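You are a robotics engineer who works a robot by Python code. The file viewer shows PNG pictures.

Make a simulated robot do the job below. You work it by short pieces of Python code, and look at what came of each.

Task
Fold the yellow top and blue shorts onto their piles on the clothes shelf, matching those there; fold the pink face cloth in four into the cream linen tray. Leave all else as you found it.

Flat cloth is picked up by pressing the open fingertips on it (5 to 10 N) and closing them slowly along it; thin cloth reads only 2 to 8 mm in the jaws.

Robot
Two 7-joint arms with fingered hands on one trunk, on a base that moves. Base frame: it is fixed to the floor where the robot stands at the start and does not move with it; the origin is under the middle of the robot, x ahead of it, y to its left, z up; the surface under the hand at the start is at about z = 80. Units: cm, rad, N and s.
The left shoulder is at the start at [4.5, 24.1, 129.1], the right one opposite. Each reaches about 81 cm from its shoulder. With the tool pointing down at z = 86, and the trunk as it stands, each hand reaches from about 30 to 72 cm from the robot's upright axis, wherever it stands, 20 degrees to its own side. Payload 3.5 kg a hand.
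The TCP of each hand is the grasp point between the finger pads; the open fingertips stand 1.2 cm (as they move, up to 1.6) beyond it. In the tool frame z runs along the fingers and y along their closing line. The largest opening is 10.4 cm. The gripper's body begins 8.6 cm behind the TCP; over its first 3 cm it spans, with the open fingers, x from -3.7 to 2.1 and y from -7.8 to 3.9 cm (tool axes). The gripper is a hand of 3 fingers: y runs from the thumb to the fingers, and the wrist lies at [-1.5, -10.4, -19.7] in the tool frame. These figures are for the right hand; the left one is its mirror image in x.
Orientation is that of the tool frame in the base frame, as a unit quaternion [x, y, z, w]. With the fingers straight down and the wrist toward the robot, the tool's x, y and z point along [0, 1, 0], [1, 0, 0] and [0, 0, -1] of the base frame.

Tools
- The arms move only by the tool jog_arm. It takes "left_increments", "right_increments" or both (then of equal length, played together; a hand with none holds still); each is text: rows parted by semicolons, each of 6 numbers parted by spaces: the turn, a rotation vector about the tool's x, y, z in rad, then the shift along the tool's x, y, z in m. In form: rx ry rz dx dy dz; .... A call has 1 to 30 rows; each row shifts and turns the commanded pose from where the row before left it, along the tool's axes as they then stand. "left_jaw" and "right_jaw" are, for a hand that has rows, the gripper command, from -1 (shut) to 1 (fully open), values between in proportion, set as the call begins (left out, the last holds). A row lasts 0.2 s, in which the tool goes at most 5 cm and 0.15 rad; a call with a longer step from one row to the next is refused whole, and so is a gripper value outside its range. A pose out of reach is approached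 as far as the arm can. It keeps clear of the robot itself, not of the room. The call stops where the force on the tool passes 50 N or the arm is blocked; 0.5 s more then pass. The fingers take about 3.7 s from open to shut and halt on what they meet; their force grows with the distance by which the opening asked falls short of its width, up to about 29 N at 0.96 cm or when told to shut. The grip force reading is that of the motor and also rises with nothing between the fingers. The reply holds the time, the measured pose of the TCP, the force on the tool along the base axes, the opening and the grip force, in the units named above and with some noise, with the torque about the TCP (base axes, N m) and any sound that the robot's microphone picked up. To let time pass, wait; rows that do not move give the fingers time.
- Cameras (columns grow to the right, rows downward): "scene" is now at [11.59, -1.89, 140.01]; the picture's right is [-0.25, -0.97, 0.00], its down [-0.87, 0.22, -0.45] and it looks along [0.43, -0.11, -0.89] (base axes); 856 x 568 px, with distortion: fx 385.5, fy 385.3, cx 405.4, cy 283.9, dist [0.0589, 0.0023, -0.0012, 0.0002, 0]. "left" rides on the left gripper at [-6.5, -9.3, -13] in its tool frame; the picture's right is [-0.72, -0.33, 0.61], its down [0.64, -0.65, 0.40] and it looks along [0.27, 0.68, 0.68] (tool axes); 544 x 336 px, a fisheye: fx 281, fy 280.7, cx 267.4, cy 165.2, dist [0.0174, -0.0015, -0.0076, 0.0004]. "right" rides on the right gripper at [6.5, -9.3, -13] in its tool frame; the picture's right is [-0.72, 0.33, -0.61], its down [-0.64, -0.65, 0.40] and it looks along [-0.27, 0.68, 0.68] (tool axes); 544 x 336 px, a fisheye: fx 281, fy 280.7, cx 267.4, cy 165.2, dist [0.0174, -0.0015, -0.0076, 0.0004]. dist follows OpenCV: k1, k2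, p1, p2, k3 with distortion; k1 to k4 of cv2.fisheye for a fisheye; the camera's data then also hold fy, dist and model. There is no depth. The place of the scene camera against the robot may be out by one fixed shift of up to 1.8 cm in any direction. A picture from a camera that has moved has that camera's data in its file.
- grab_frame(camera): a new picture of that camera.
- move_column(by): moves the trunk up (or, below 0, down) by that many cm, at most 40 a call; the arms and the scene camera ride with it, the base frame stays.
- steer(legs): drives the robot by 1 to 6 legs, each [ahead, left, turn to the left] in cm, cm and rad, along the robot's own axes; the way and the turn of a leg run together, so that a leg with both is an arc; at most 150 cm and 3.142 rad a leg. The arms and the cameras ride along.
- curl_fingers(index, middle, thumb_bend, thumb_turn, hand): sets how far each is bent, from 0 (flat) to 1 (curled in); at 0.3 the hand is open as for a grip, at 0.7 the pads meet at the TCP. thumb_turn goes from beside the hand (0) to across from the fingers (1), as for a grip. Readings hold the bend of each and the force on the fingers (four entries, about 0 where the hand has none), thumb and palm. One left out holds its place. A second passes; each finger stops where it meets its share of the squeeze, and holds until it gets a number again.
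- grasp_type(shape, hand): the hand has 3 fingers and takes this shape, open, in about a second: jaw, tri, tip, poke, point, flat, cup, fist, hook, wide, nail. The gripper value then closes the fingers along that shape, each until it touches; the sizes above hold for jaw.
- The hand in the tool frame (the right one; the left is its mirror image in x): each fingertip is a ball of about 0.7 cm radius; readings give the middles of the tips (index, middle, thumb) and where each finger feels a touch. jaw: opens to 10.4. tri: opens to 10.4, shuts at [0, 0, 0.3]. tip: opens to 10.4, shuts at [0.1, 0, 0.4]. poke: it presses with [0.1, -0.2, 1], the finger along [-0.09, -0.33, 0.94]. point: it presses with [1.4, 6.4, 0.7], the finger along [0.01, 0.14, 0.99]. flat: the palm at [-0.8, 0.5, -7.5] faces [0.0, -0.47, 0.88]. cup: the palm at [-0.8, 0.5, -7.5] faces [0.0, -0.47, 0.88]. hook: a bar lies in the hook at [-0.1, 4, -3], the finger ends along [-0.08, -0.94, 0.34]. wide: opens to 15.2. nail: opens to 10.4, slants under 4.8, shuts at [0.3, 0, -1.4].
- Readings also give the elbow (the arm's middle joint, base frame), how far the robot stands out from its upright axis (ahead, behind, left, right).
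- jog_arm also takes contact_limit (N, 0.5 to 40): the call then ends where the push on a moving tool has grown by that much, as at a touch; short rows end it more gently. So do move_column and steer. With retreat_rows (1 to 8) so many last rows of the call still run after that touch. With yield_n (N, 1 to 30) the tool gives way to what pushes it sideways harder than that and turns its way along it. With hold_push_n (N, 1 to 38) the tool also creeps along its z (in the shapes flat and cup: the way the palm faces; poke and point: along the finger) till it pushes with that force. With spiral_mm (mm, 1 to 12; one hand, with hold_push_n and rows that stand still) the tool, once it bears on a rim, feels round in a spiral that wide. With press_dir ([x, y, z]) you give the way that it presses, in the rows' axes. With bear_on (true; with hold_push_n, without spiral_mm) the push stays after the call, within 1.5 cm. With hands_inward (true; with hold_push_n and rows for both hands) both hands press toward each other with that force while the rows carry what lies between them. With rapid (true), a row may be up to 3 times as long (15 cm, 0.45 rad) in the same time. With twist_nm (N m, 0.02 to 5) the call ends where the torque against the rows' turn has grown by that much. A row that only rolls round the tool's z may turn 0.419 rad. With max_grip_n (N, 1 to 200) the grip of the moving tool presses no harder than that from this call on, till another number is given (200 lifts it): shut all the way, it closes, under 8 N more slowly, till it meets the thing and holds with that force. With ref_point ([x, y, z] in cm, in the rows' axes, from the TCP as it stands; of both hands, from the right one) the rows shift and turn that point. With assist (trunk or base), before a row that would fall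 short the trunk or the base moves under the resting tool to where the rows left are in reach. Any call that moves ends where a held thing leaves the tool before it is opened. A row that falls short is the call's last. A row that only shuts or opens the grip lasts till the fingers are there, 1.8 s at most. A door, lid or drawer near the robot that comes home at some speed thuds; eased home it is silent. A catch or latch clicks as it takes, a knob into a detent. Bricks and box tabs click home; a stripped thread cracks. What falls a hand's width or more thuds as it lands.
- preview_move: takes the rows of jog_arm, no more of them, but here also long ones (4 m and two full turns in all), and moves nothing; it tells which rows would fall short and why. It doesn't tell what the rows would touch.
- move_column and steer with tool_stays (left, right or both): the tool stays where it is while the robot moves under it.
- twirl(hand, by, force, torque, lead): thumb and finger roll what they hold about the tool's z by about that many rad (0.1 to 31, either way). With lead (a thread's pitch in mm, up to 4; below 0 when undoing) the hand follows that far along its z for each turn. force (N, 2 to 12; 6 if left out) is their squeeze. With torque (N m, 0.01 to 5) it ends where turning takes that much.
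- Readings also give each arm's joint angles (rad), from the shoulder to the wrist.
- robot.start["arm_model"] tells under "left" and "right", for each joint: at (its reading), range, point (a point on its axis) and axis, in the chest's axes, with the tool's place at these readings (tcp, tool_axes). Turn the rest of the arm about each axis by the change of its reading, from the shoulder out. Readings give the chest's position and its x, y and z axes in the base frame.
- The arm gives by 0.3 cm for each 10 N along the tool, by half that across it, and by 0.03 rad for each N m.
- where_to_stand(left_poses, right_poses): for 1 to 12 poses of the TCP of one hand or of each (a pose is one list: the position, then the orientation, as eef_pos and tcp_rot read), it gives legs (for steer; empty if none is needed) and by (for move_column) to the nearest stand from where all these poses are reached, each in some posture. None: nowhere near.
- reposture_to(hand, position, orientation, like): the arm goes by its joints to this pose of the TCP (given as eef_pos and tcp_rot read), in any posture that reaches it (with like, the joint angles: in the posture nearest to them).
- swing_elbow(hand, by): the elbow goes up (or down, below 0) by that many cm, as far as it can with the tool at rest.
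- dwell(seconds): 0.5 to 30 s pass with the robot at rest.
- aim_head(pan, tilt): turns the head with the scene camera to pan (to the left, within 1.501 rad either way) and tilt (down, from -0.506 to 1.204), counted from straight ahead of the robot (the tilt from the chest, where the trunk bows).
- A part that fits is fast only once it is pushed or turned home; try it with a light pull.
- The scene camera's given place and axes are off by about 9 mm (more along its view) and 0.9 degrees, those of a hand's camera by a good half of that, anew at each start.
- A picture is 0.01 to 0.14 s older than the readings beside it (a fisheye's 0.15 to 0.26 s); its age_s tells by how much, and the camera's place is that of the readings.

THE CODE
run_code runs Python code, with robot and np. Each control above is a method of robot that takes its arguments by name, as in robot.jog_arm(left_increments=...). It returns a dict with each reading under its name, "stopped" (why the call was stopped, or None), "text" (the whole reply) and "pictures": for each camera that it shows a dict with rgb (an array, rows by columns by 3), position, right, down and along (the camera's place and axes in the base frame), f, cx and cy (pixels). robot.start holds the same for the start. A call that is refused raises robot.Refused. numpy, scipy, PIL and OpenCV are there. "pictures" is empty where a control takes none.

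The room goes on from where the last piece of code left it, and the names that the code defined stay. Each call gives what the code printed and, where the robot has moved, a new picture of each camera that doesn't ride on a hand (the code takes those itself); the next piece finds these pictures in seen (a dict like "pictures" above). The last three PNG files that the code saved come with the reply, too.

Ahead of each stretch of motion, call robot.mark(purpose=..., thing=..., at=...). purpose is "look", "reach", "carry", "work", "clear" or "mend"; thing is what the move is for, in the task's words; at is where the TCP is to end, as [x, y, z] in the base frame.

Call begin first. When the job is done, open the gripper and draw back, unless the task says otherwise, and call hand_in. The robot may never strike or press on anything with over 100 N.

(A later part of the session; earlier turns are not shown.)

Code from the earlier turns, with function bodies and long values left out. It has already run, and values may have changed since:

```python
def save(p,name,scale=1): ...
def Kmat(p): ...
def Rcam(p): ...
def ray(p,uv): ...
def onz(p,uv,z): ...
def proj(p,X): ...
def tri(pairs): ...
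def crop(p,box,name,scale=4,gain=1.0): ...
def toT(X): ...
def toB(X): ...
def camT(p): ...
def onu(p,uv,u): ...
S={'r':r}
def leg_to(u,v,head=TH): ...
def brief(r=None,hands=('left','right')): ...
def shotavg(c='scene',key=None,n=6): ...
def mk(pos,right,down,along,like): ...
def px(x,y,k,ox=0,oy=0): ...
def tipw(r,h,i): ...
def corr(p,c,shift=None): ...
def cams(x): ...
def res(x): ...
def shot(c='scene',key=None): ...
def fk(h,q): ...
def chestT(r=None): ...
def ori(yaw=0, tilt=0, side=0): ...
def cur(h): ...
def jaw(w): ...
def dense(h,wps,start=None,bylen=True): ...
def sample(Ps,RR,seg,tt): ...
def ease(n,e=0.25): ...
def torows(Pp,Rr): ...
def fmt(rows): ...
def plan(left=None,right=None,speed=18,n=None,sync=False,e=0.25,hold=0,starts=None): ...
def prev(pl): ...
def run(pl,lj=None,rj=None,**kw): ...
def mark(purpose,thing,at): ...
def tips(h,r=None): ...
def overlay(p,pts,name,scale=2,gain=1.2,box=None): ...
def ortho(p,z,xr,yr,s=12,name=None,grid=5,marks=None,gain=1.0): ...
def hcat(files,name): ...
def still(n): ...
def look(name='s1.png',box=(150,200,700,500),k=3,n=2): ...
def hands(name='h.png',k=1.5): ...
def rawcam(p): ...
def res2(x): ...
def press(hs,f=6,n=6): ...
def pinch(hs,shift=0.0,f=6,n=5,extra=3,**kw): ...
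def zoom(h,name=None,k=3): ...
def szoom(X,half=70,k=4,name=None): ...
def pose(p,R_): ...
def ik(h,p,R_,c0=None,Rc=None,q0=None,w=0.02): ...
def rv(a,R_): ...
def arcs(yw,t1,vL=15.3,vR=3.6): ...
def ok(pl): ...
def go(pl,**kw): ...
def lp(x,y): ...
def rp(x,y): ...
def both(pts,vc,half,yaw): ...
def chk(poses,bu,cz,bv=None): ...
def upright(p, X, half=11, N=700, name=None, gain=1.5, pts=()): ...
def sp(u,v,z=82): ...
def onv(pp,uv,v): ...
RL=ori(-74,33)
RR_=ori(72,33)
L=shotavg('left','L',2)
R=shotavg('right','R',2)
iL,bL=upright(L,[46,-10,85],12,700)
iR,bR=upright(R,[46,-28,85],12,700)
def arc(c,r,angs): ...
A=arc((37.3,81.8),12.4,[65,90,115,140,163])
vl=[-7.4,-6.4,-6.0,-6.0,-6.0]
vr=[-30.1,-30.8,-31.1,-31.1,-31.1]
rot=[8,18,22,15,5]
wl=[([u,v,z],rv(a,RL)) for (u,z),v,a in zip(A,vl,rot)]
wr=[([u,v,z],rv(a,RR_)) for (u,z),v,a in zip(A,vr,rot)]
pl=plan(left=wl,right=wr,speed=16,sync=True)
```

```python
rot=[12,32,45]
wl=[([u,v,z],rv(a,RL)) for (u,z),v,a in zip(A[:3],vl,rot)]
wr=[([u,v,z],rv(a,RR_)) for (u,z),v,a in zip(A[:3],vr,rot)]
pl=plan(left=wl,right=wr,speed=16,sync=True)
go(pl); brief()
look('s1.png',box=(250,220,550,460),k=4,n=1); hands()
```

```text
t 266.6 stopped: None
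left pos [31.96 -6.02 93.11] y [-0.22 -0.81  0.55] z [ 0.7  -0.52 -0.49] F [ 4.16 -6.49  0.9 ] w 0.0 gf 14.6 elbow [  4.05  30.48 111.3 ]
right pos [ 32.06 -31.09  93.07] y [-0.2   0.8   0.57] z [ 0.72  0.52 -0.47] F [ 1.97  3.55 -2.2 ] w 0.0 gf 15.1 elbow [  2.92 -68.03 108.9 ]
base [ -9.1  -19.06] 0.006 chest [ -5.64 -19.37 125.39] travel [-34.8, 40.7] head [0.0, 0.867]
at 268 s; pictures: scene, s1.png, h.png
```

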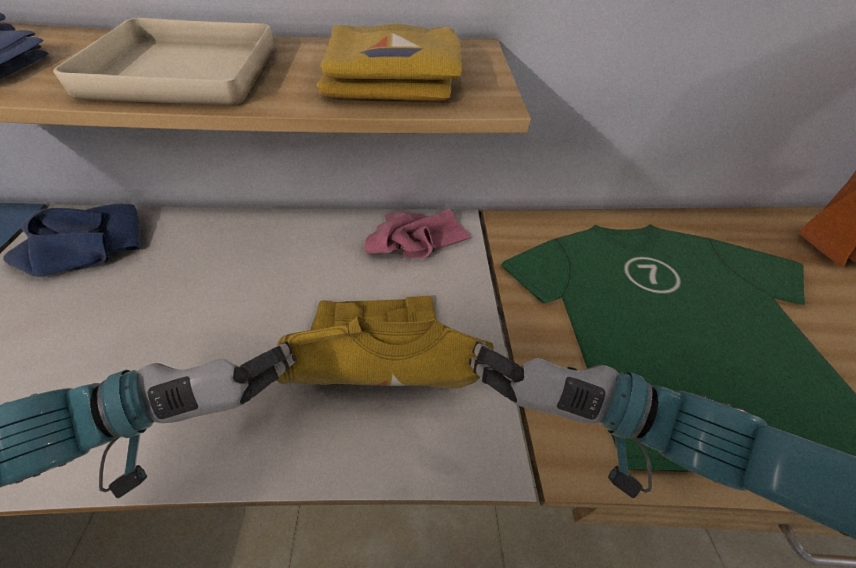

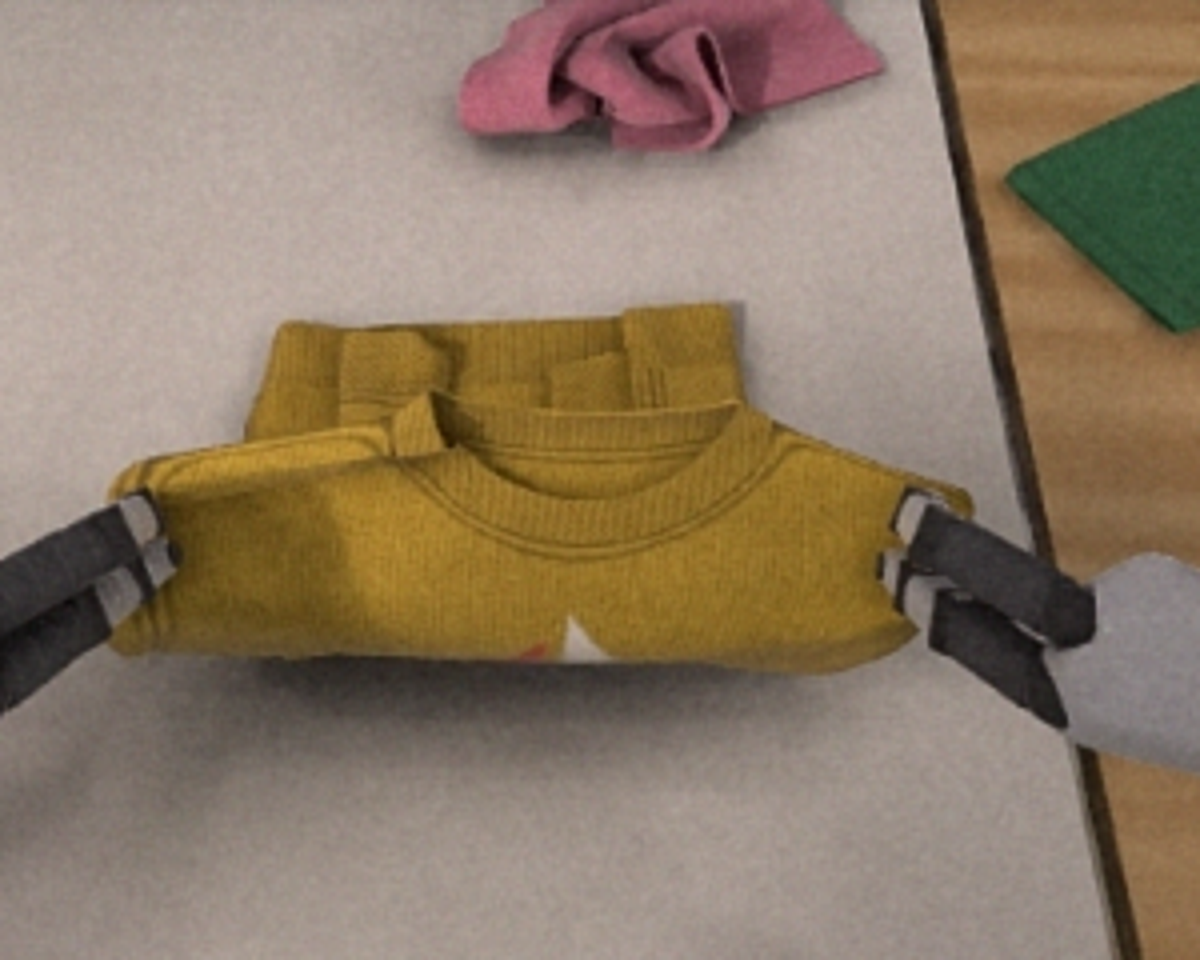

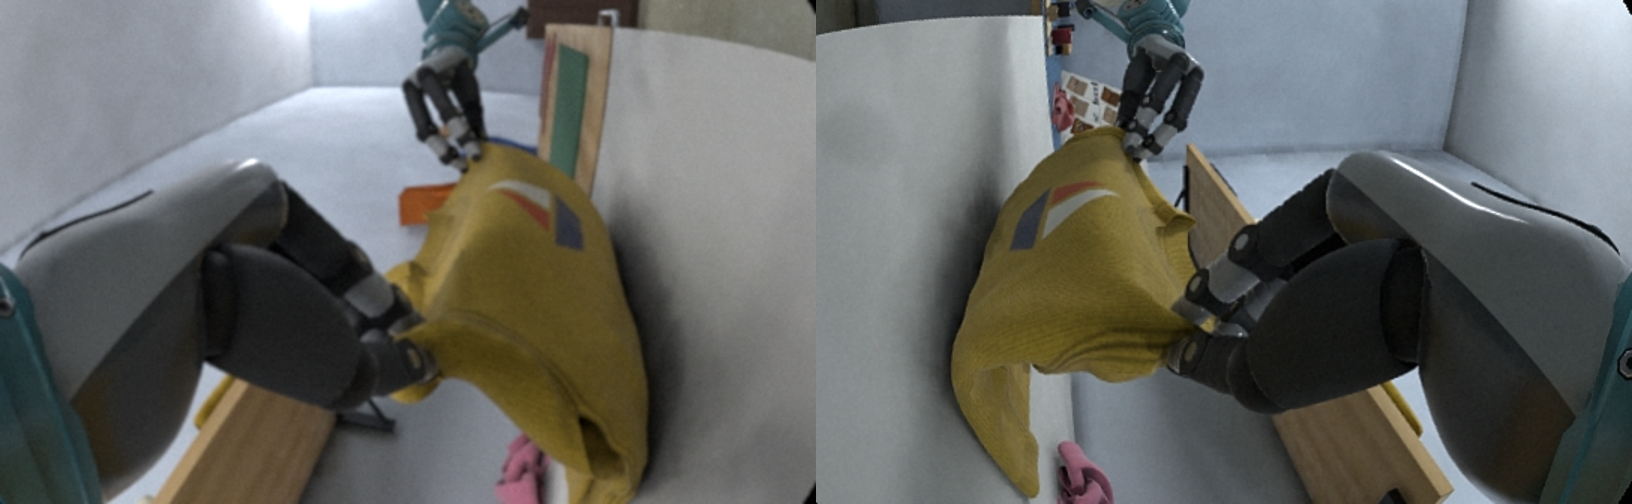

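```python
p=shotavg('scene','cur',3)
print('hem',onz(p,[px(290,322,4,250,220),px(730,303,4,250,220)],81).round(1))
print('edge',onz(p,[(400,501),(530,502),(560,505),(600,506)],80.1).round(1))
def clear(h,p_,R_):
    sx=1 if h=='right' else -1
    return {k:(np.array(p_)+R_@np.array(v)).round(1) for k,v in dict(cam=[6.5*sx,-9.3,-13],wrist=[-1.5*sx,-10.4,-19.7],thumb=[0,-6.8,-8]).items()}
for aend in (80,90,100):
    W=[(27,91.5,58),(23,89.3,(58+aend)/2),(21.3,87.3,aend)]
    wl=[([u,-6.3,z],rv(a,RL)) for u,z,a in W]; wr=[([u,-30.8,z],rv(a,RR_)) for u,z,a in W]
    pl=plan(left=wl,right=wr,speed=14,sync=True); print(aend,ok(pl))
    for w in wr: print(clear('right',*w))
print(S['r']['text'][-900:])
```

```text
hem [[ 51.1  -6.3  81. ]
 [ 52.2 -26.4  81. ]]
edge [[ 19.1 -20.6  80.1]
 [ 19.  -37.   80.1]
 [ 18.8 -40.7  80.1]
 [ 18.8 -45.6  80.1]]
80 True
{'cam': array([ 16.3, -42.9,  85.5]), 'wrist': array([ 15.4, -49.8,  93.4]), 'thumb': array([ 22.8, -40.4,  90.5])}
{'cam': array([ 13.7, -42.9,  81.3]), 'wrist': array([ 11.2, -49.8,  88.9]), 'thumb': array([ 19.1, -40.4,  87.5])}
{'cam': array([ 13.7, -42.9,  77.7]), 'wrist': array([  9.8, -49.8,  84.7]), 'thumb': array([ 17.8, -40.4,  84.8])}
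90 True
{'cam': array([ 16.3, -42.9,  85.5]), 'wrist': array([ 15.4, -49.8,  93.4]), 'thumb': array([ 22.8, -40.4,  90.5])}
{'cam': array([ 14.4, -42.9,  80.5]), 'wrist': array([ 11.3, -49.8,  87.9]), 'thumb': array([ 19.3, -40.4,  87.1])}
{'cam': array([ 15.5, -42.9,  76.5]), 'wrist': array([ 10.4, -49.8,  82.7]), 'thumb': array([ 18.3, -40.4,  84.2])}
100 True
{'cam': array([ 16.3, -42.9,  85.5]), 'wrist': array([ 15.4, -49.8,  93.4]), 'thumb': array([ 22.8, -40.4,  90.5])}
{'cam': array([ 15.2, -42.9,  79.8]), 'wrist': array([ 11.5, -49.8,  86.9]), 'thumb': array([ 19.5, -40.4,  86.8])}
{'cam': array([ 17.4, -42.9,  75.7]), 'wrist': array([ 11.4, -49.8,  80.9]), 'thumb': array([ 18.9, -40.4,  83.7])}
pos: [17.42, -41.12, 93.07]
right_tcp_rot: [0.203, 0.833, 0.231, 0.46]
right_contact_force: [3.2, 2.5, -2.2]
right_wrist_torque: [0.25, -0.24, 0.19]
right_grip_width: 0.0
right_finger_force: 15.1
right_shape: jaw
right_bend: [0.67, 0.7, 0.7, 1.0]
right_finger forces: [0.1, 0.0, 0.1, 0.1, 0.0, 0.1]
right_fingertips: [[0.93, 0.8, 0.48], [-1.19, 0.42, 0.55], [0.12, -0.66, 0.32]]
right_joint angles: [0.386, 1.033, -1.023, 1.932, 0.129, 0.396, -0.112]
right_elbow: [-23.8, -63.8, 108.9]
left joints allow a turn about the tool's z of: [1.396, -2.967]
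right joints allow a turn about the tool's z of: [1.571, -1.222]
trunk travel left (down, up): [-34.8, 40.7]
robot x, y, heading: [-15.8, -14.01, -0.394]
stands out: [43.0, 24.0, 57.0, 56.0]
chest position: [-12.74, -15.64, 125.39]
chest axes: [[0.9176, -0.3867, -0.092], [0.3884, 0.9215, 0.0], [0.0848, -0.0358, 0.9958]]
head pan, tilt: [0.0, 0.867]
at 268 s; pictures: scene
```

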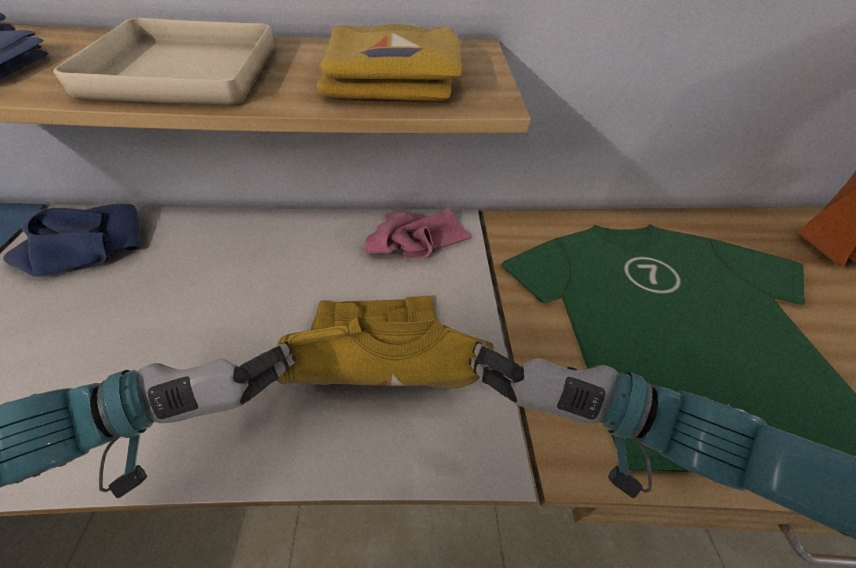

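```python
mark('mend','yellow top',[21.1,-30.8,87.6])
W=[(27,91.7,58),(22.8,89.5,74),(21.1,87.6,90)]
wl=[([u,-6.3,z],rv(a,RL)) for u,z,a in W]; wr=[([u,-30.8,z],rv(a,RR_)) for u,z,a in W]
go(plan(left=wl,right=wr,speed=14,sync=True)); brief()
look('s1.png',box=(230,270,570,540),k=4,n=1); hands()
```

```text
t 270.2 stopped: None
left pos [21.19 -6.36 87.55] y [-0.55 -0.8   0.23] z [ 0.83 -0.53  0.16] F [ 6.05 -6.35  1.3 ] w 0.0 gf 15.6 elbow [ -3.81  25.97 103.7 ]
right pos [ 21.08 -30.75  87.6 ] y [-0.55  0.8   0.26] z [0.84 0.52 0.17] F [ 1.73  2.58 -1.7 ] w 0.0 gf 14.9 elbow [ -6.14 -62.53 101.8 ]
base [ -9.1  -19.06] 0.006 chest [ -5.63 -19.36 125.39] travel [-34.8, 40.7] head [0.0, 0.867]
at 271 s; pictures: scene, s1.png, h.png
```

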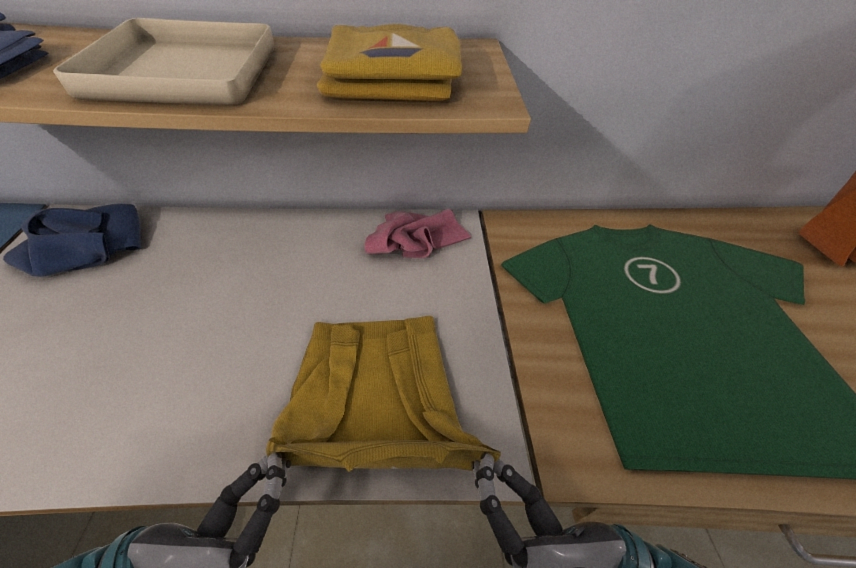

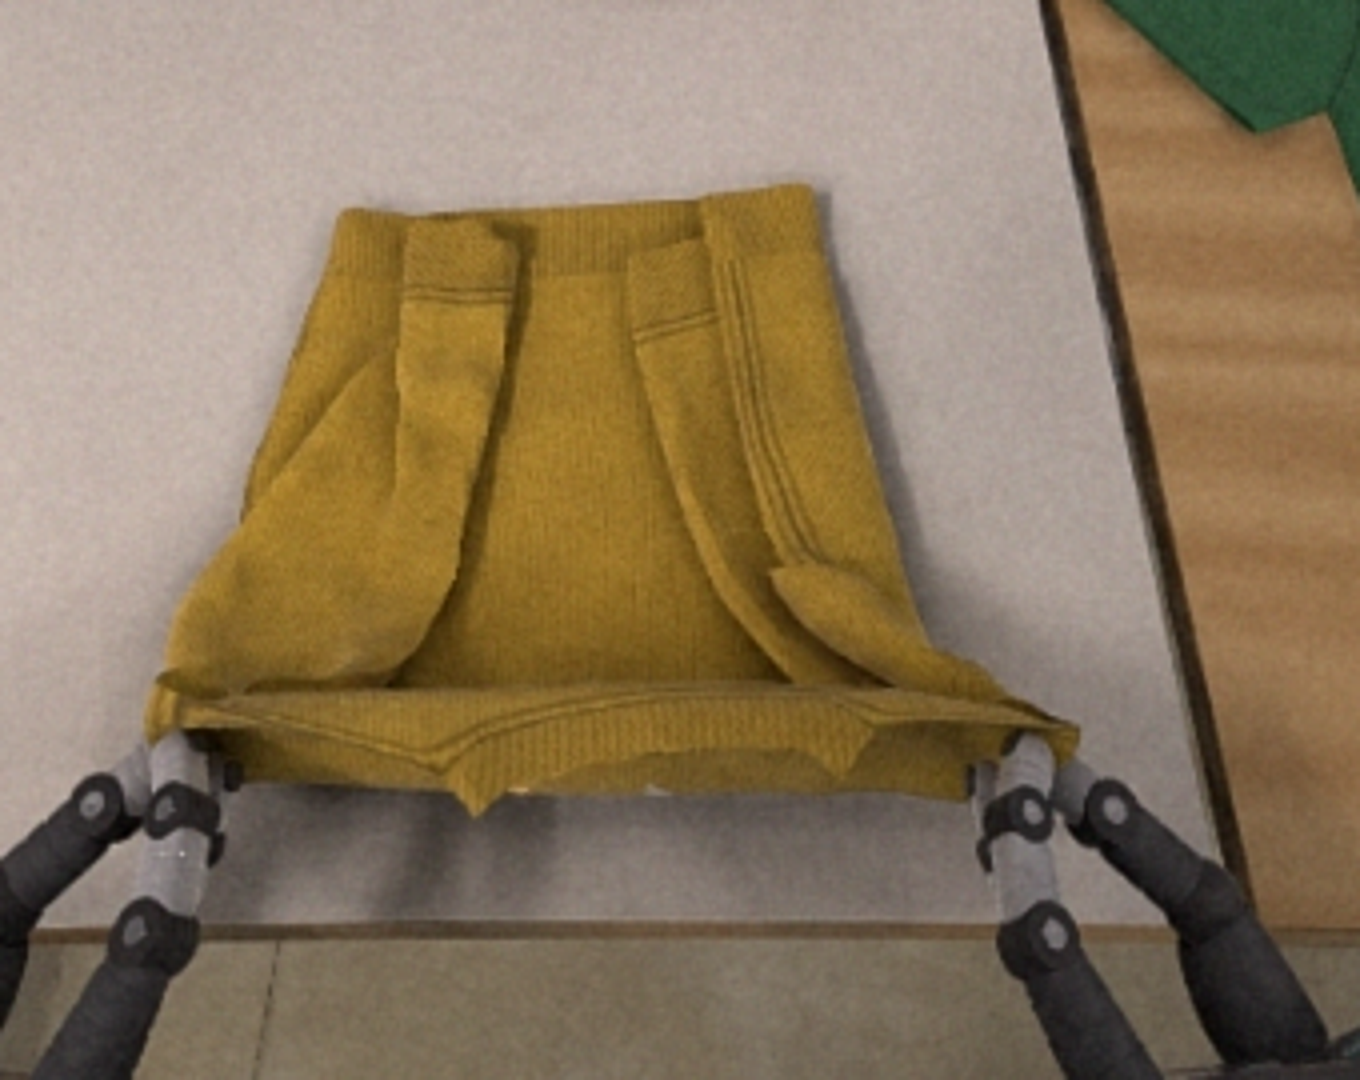

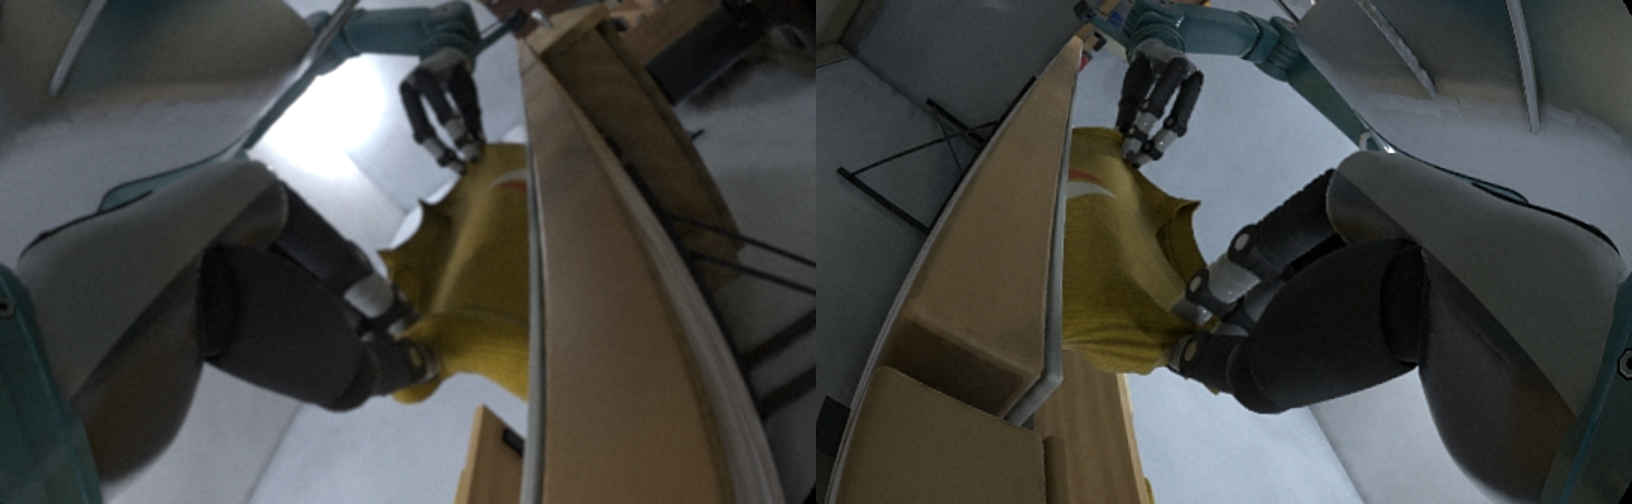

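```python
p=shotavg('scene','cur',3)
ortho(p,81.3,(16,56),(-38,2),s=22,name='o1.png',gain=1.3)
RP=rv(14,ori(-78,0))
for u in (42,54): print(ik('left',[u,-17.2,82],RP)[1])
mark('mend','yellow top',[41.5,-17.2,82])
wl=[([20.6,-2.6,88.0],rv(86,RL)),([22.5,-0.5,92],rv(60,RL)),([30,-3,95],rv(35,RL)),([38.5,-12.5,91],rv(16,ori(-77,10))),([41.5,-17.2,85],RP)]
pl=plan(left=wl,speed=18); print(ok(pl),len(pl['left']))
```

```text
5.026468218764991e-05
0.34207611253024506
True 20
at 271 s; pictures: scene, o1.png
```

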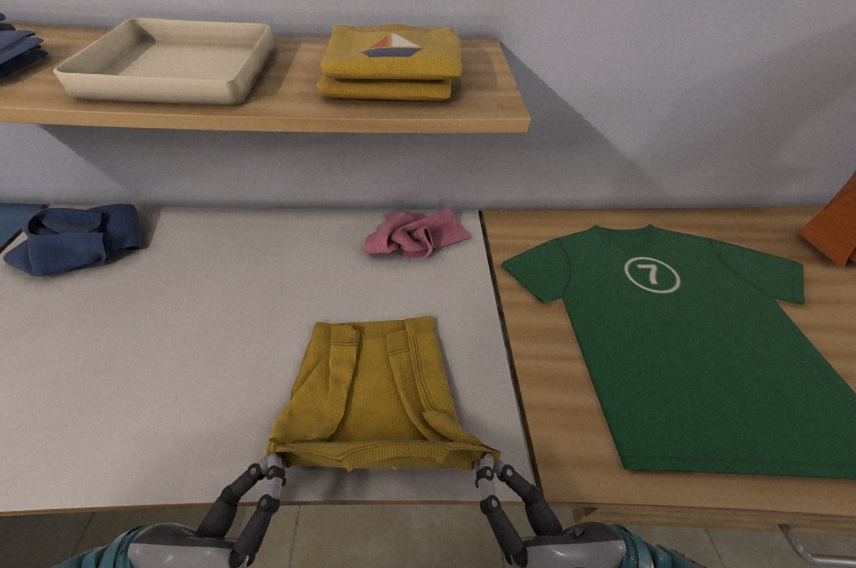

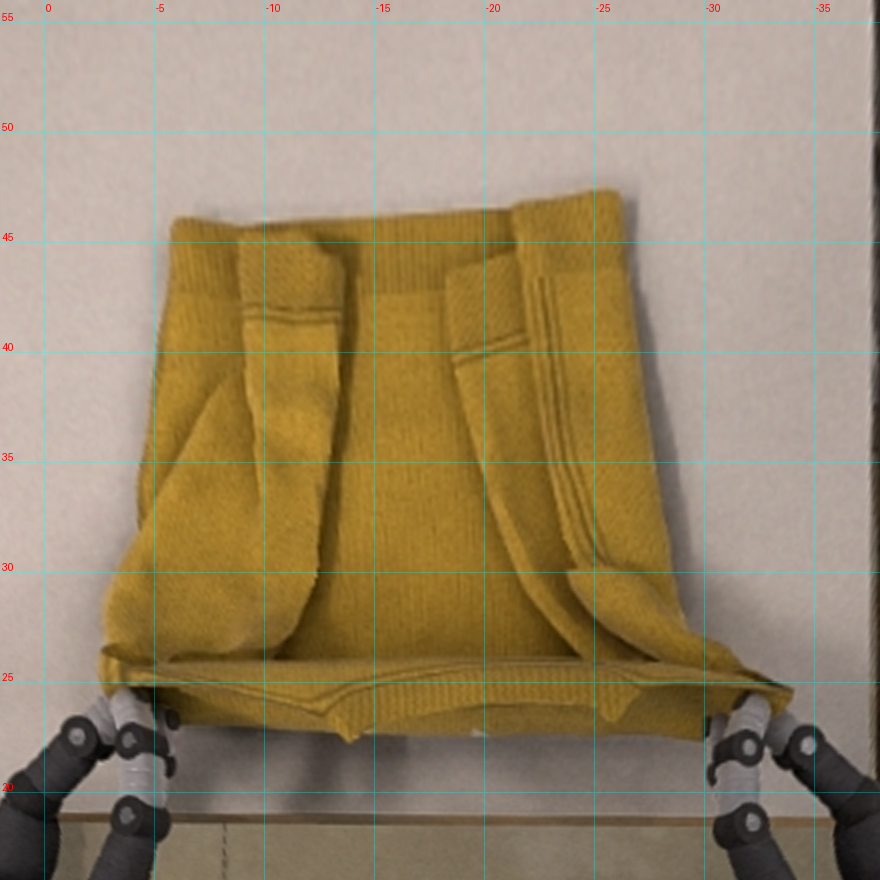

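```python
RP=ori(-76,0,17)
print(ik('left',[54.5,-17.5,82],RP)[1])
pl0=plan(left=[([21.0,-5.6,87.7],rv(90,RL))],n=4,e=0)
go(pl0,lj=jaw(3.2))
wl=[([20.6,-2.2,88.2],rv(86,RL)),([22.5,-0.3,92],rv(60,RL)),([30,-3,95.5],rv(35,RL)),([38.5,-12.5,91.5],ori(-76,8,18)),([42,-17.5,86],RP)]
go(plan(left=wl,speed=18),lj=jaw(9.0)); brief()
p=shotavg('scene','cur',2)
ortho(p,81.3,(10,56),(-40,4),s=20,name='o1.png',gain=1.3); print(tips('left'))
```

```text
0.0006438902595243003
t 276.8 stopped: None
left pos [ 42.   -17.46  86.07] y [ 0.24 -0.97 -0.  ] z [ 0.28  0.07 -0.96] F [ 4.77 -1.78 -0.6 ] w 8.97 gf 0.0 elbow [ 26.31   9.17 125.2 ]
right pos [ 21.09 -30.81  87.57] y [-0.55  0.8   0.26] z [0.84 0.52 0.16] F [ 1.74  0.52 -2.  ] w 0.0 gf 14.7 elbow [ -6.19 -62.66 101.8 ]
base [ -9.1  -19.06] 0.006 chest [ -5.6  -19.34 125.26] travel [-34.8, 40.7] head [0.0, 0.867]
[[ 42.78 -22.57  85.48]
 [ 44.4  -22.23  85.97]
 [ 40.81 -12.31  85.82]]
at 277 s; pictures: scene, o1.png
```

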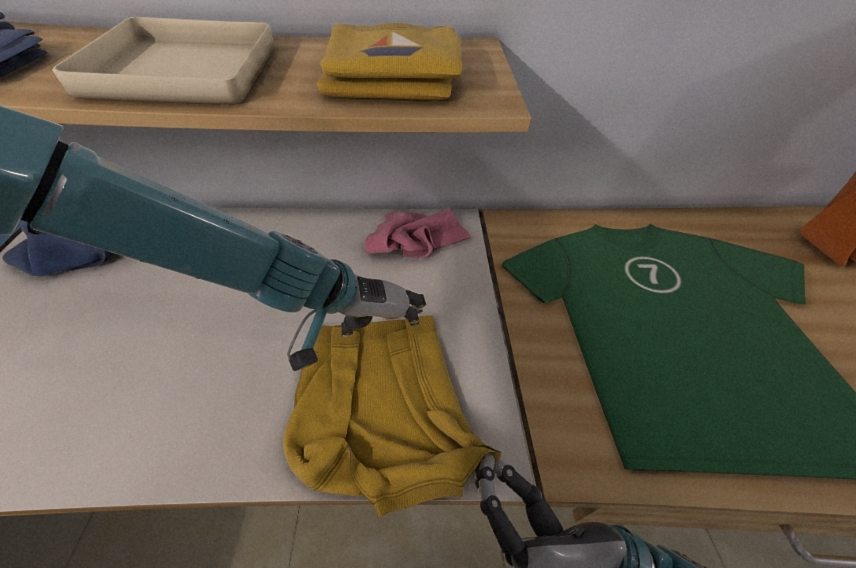

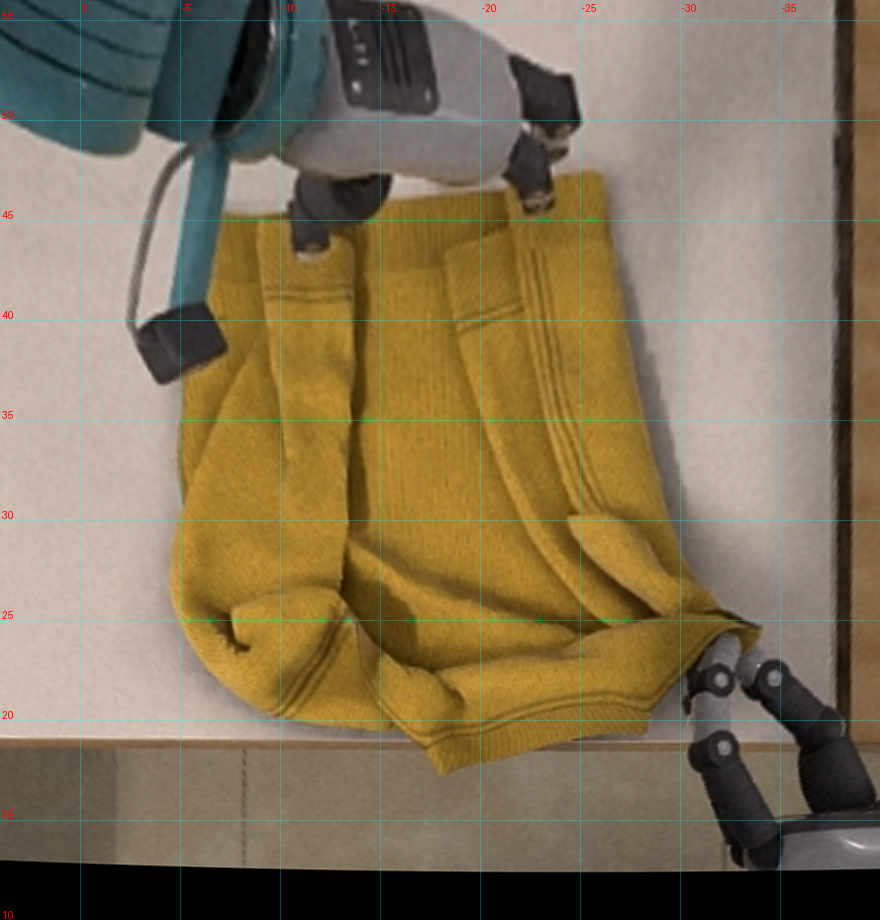

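```python
mark('mend','yellow top',[54,-17.5,82])
go(plan(left=[([42.0,-17.5,82.9],RP)],speed=8))
dn=(RP.T@np.array([0,0,-1.])).round(3).tolist()
S['r']=robot.jog_arm(left_increments=still(5),hold_push_n=4,press_dir=dn); brief(hands=('left',))
pL,_=cur('left')
pl=plan(left=[(pL+[4,0,0],RP)],right=[([21.0,-31.3,85.8],rv(85,RR_))],n=6)
go(pl); brief()
p=shotavg('scene','cur',2)
ortho(p,81.3,(10,60),(-40,4),s=20,name='o1.png',gain=1.3)
```

```text
t 279.3 stopped: None
left pos [ 42.03 -17.44  81.96] y [ 0.24 -0.97 -0.  ] z [ 0.28  0.07 -0.96] F [ 4.69 -2.36 -0.7 ] w 8.97 gf 0.1 elbow [ 26.07   8.96 121.2 ]
base [ -9.1  -19.06] 0.006 chest [ -5.59 -19.36 125.26] travel [-34.8, 40.7] head [0.0, 0.867]
t 280.8 stopped: None
left pos [ 46.01 -17.46  82.04] y [ 0.24 -0.97 -0.  ] z [ 0.28  0.07 -0.96] F [ 4.54 -2.53 -0.1 ] w 8.97 gf 0.1 elbow [ 26.49   5.66 121.9 ]
right pos [ 21.01 -31.29  85.77] y [-0.52  0.8   0.3 ] z [0.85 0.52 0.09] F [ 1.58  0.12 -1.3 ] w 0.0 gf 15.2 elbow [ -6.14 -62.53 101.7 ]
base [ -9.1  -19.06] 0.006 chest [ -5.6  -19.36 125.26] travel [-34.8, 40.7] head [0.0, 0.867]
at 281 s; pictures: scene, o1.png
```

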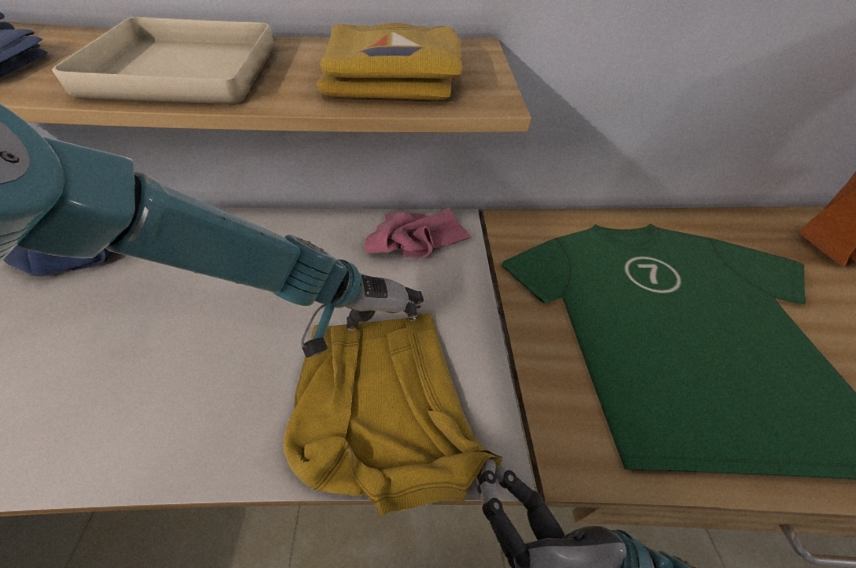

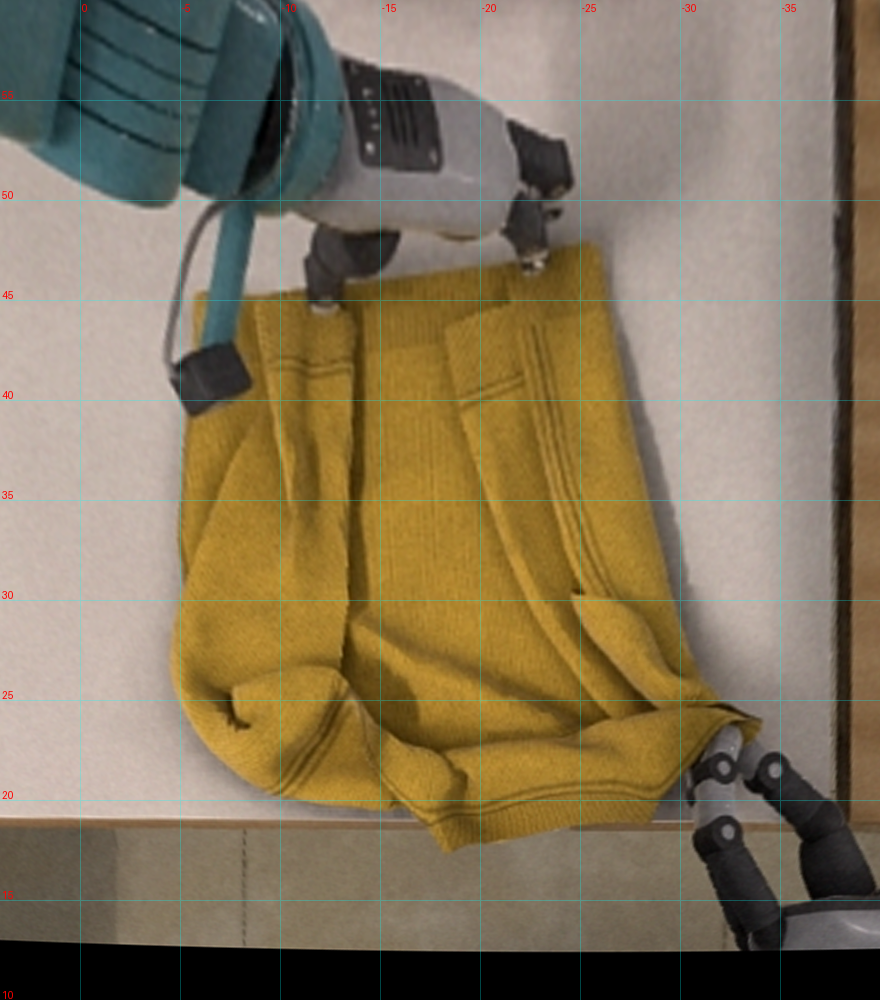

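```python
go(plan(left=[([44.8,-17.5,82.6],RP),([43.5,-17.5,82.3],RP),([43.5,-17.5,81.6],RP)],speed=7))
S['r']=robot.jog_arm(left_increments=still(8),hold_push_n=4.5,press_dir=dn); brief(hands=('left',)); print(tips('left'),S['r']['left_finger forces'])
```

```text
t 284.1 stopped: None
left pos [ 43.56 -17.53  81.51] y [ 0.24 -0.97  0.01] z [ 0.29  0.06 -0.96] F [ 4.07 -0.89  6.  ] w 8.93 gf 0.1 elbow [ 26.14   8.01 120.8 ]
base [ -9.1  -19.06] 0.006 chest [ -5.64 -19.34 125.26] travel [-34.8, 40.7] head [0.0, 0.867]
[[ 44.3  -22.66  80.97]
 [ 45.93 -22.31  81.45]
 [ 42.42 -12.37  81.23]] [0.0, 0.1, 0.0, 0.0, 0.1, 0.1]
at 284 s; pictures: scene
```

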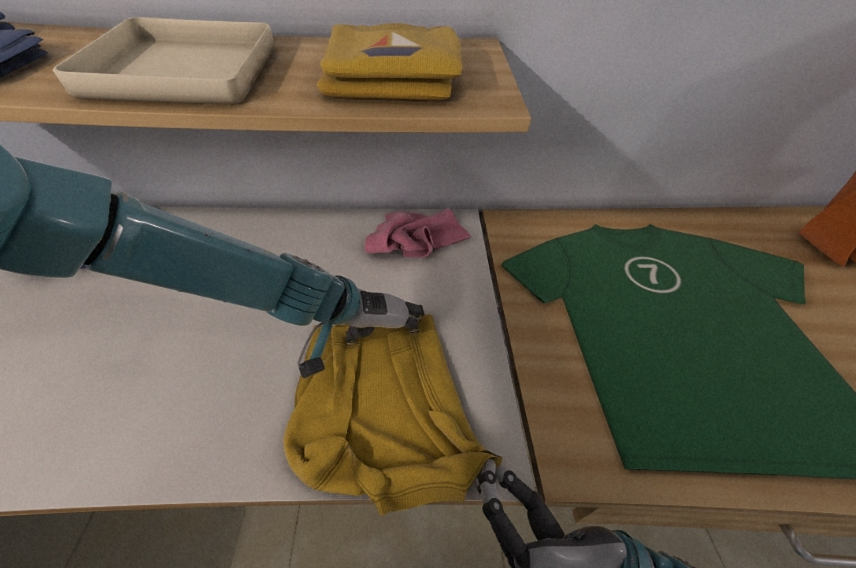

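```python
RP=ori(-76,2.2,17); dn=(RP.T@np.array([0,0,-1.])).round(3).tolist()
pl=plan(left=[([43.8,-17.5,81.37],RP),([47,-17.5,81.37],RP)],n=6)
go(pl,hold_push_n=5,press_dir=dn); brief(); print(tips('left'))
p=shotavg('scene','cur',2)
ortho(p,81.3,(10,60),(-40,4),s=20,name='o1.png',gain=1.3)
```

```text
t 285.8 stopped: None
left pos [ 46.82 -17.57  81.58] y [ 0.24 -0.97  0.04] z [ 0.29  0.04 -0.96] F [ 1.94 -2.54  7.1 ] w 8.85 gf 4.2 elbow [ 26.28   5.9  120.6 ]
right pos [ 21.01 -31.28  85.79] y [-0.52  0.8   0.3 ] z [0.85 0.52 0.09] F [ 2.42  1.46 -2.4 ] w 0.0 gf 14.5 elbow [ -6.04 -62.49 101.7 ]
base [ -9.1  -19.06] 0.006 chest [ -5.67 -19.37 125.26] travel [-34.8, 40.7] head [0.0, 0.867]
[[ 47.57 -22.24  80.96]
 [ 49.13 -22.04  81.72]
 [ 46.05 -13.61  81.04]]
at 286 s; pictures: scene, o1.png
```

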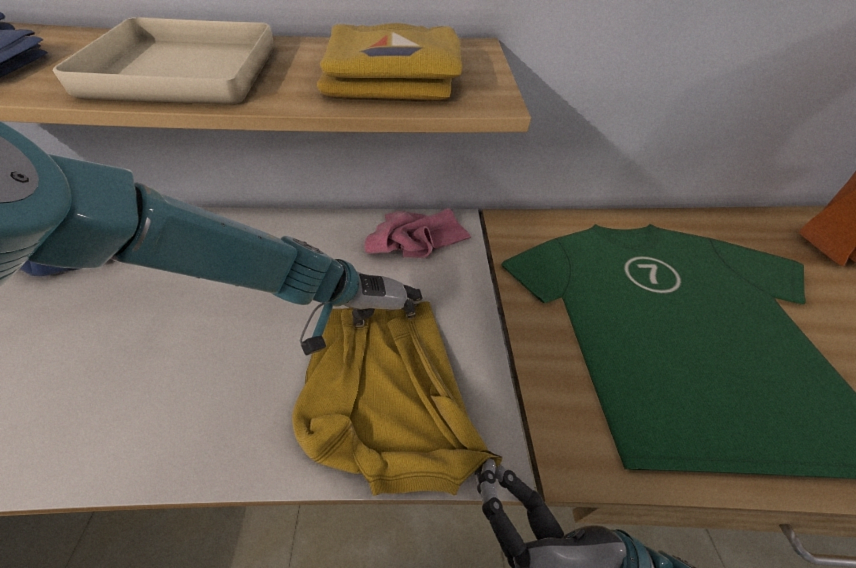

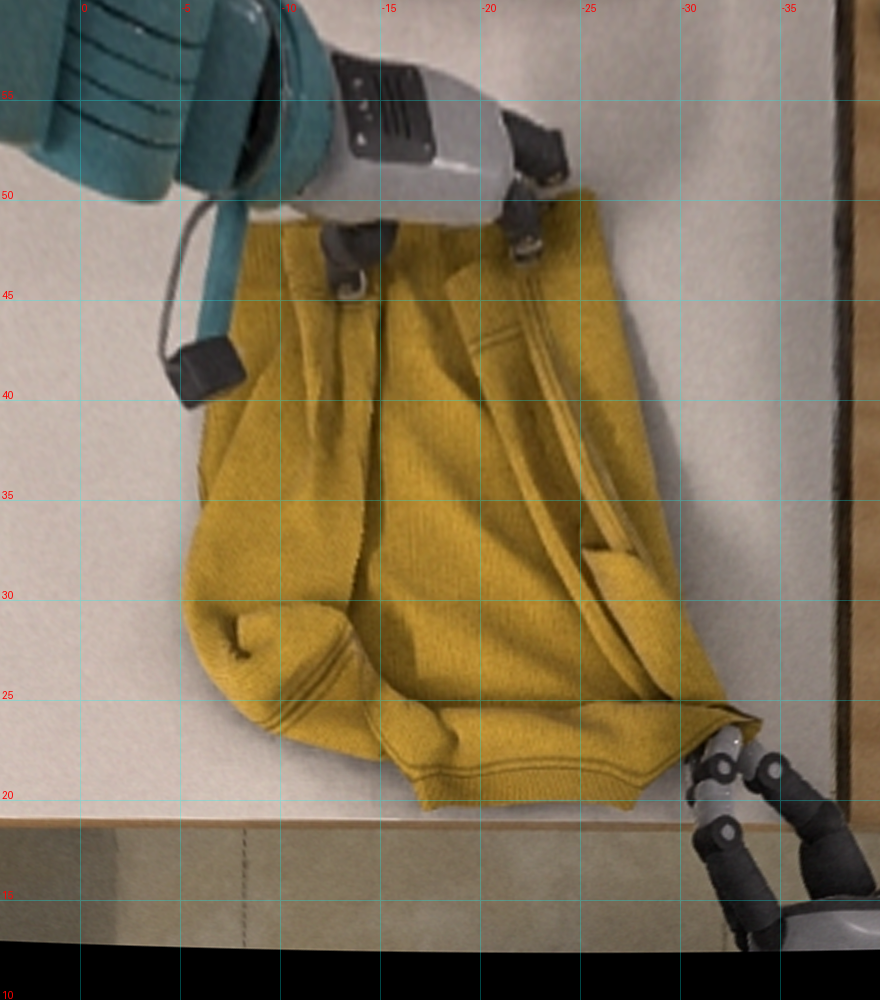

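```python
go(plan(right=[([21.4,-31.3,85.4],rv(84,RR_))],n=4,e=0),rj=jaw(3.0))
wr=[([20.8,-35,86.5],rv(80,RR_)),([22.3,-36.5,91],rv(55,RR_)),([27,-33,93],rv(25,ori(60,30)))]
go(plan(right=wr,speed=18)); brief(hands=('right',))
p=shotavg('scene','cur',2)
ortho(p,81.3,(10,60),(-40,4),s=16,name='o0.png',gain=1.3)
pl=plan(left=[([54,-17.5,81.5],RP)],speed=9)
go(pl,hold_push_n=4,press_dir=dn); brief(); print(tips('left'))
p=shotavg('scene','cur',3)
ortho(p,81.3,(14,62),(-40,4),s=20,name='o1.png',gain=1.3)
```

```text
t 290.2 stopped: None
right pos [ 26.93 -33.05  93.01] y [0.18 0.75 0.63] z [ 0.59  0.43 -0.68] F [-0.13  0.05 -1.5 ] w 2.96 gf 0.1 elbow [ -2.84 -69.82 110.2 ]
base [ -9.1  -19.06] 0.006 chest [ -5.63 -19.37 125.26] travel [-34.8, 40.7] head [0.0, 0.867]
t 291.6 stopped: None
left pos [ 53.99 -17.4   81.54] y [ 0.24 -0.97  0.04] z [ 0.28  0.04 -0.96] F [ 3.05 -2.08  3.5 ] w 8.74 gf 1.3 elbow [ 24.52   0.05 114.8 ]
right pos [ 26.96 -33.04  93.06] y [0.18 0.75 0.64] z [ 0.59  0.43 -0.68] F [ 1.05  0.34 -2.8 ] w 2.96 gf 0.2 elbow [ -2.74 -69.78 110.2 ]
base [ -9.1  -19.06] 0.006 chest [ -5.66 -19.36 125.26] travel [-34.8, 40.7] head [0.0, 0.867]
[[ 54.79 -22.23  81.09]
 [ 56.35 -21.87  81.64]
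 [ 52.98 -12.54  81.08]]
at 292 s; pictures: scene, o0.png, o1.png
```

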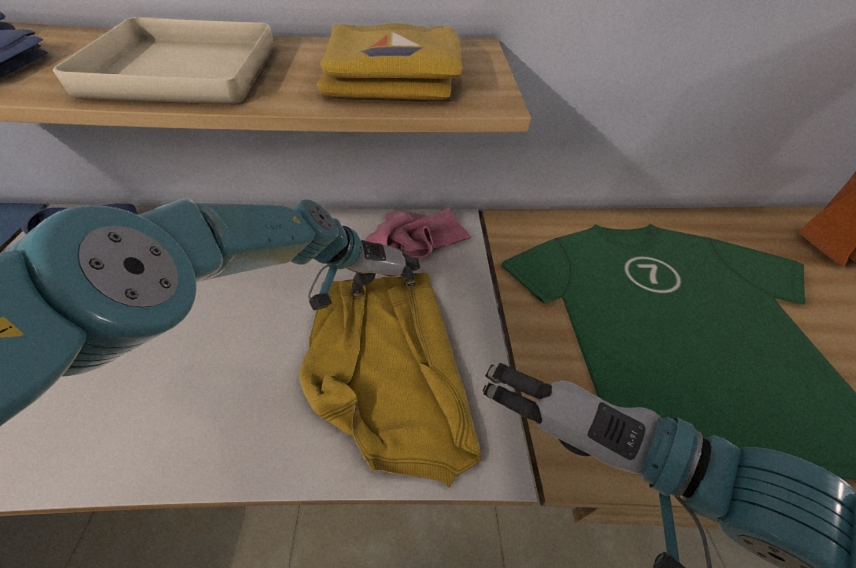

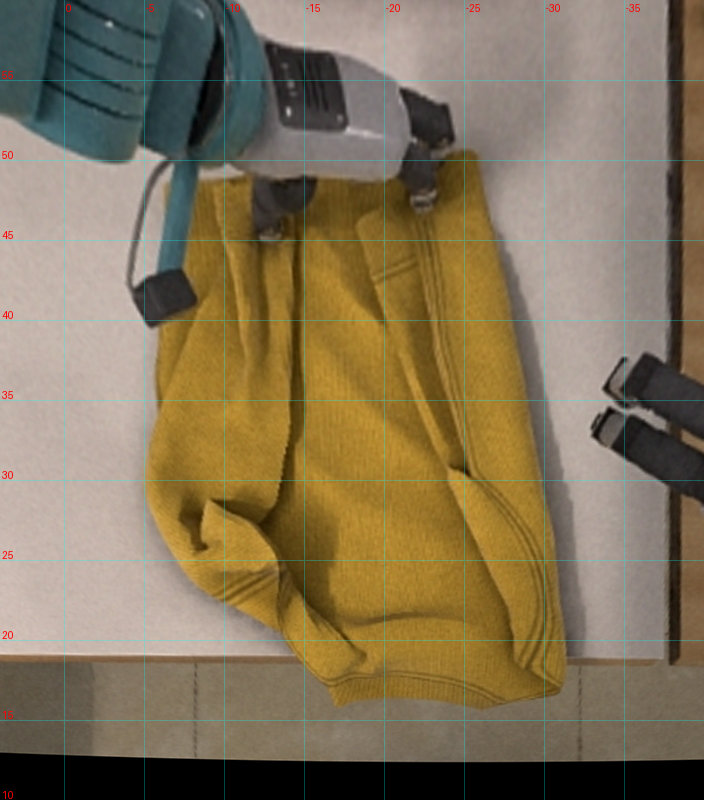

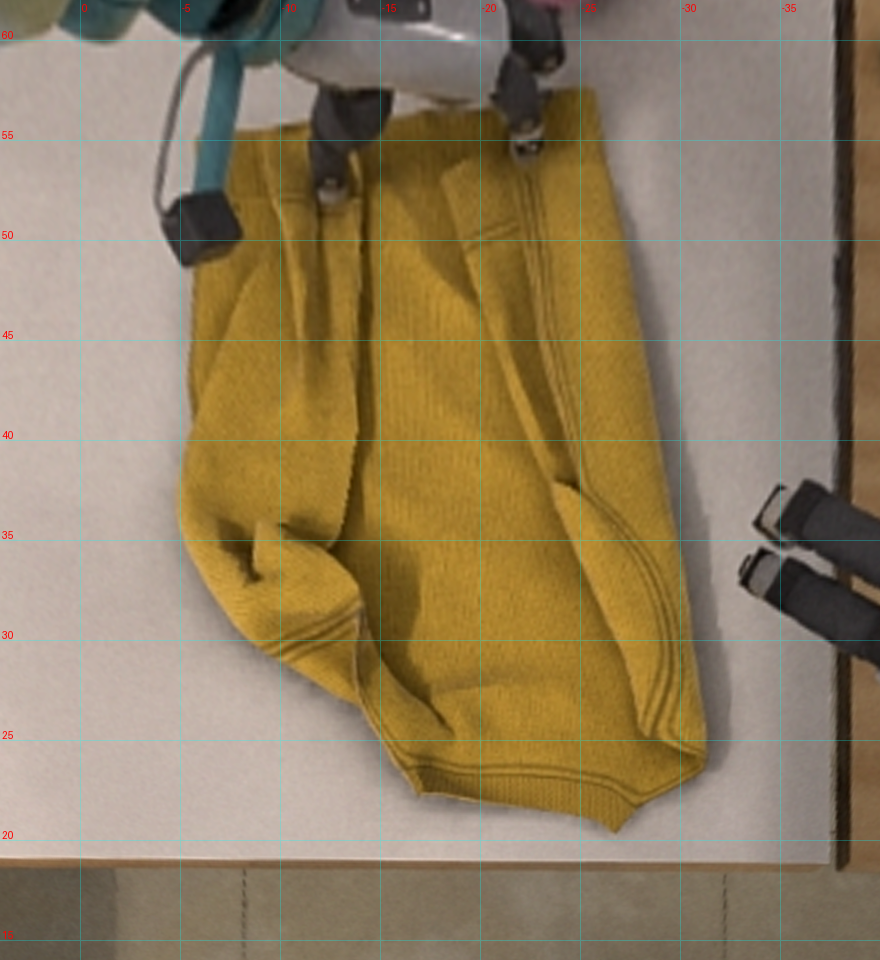

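```python
p=shotavg('scene','cur',6); R=shotavg('right','R',4); L=shotavg('left','L',3)
a=ortho(p,82,(20,42),(-24,-2),s=36,name='o1.png',gain=1.4)
iR,bR=upright(R,[30,-14,82],11,800,gain=1.7)
hcat([iR,overlay(R,[],None,1.5,1.5)],'h.png')
```

```text
at 292 s; pictures: o1.png, h.png
```

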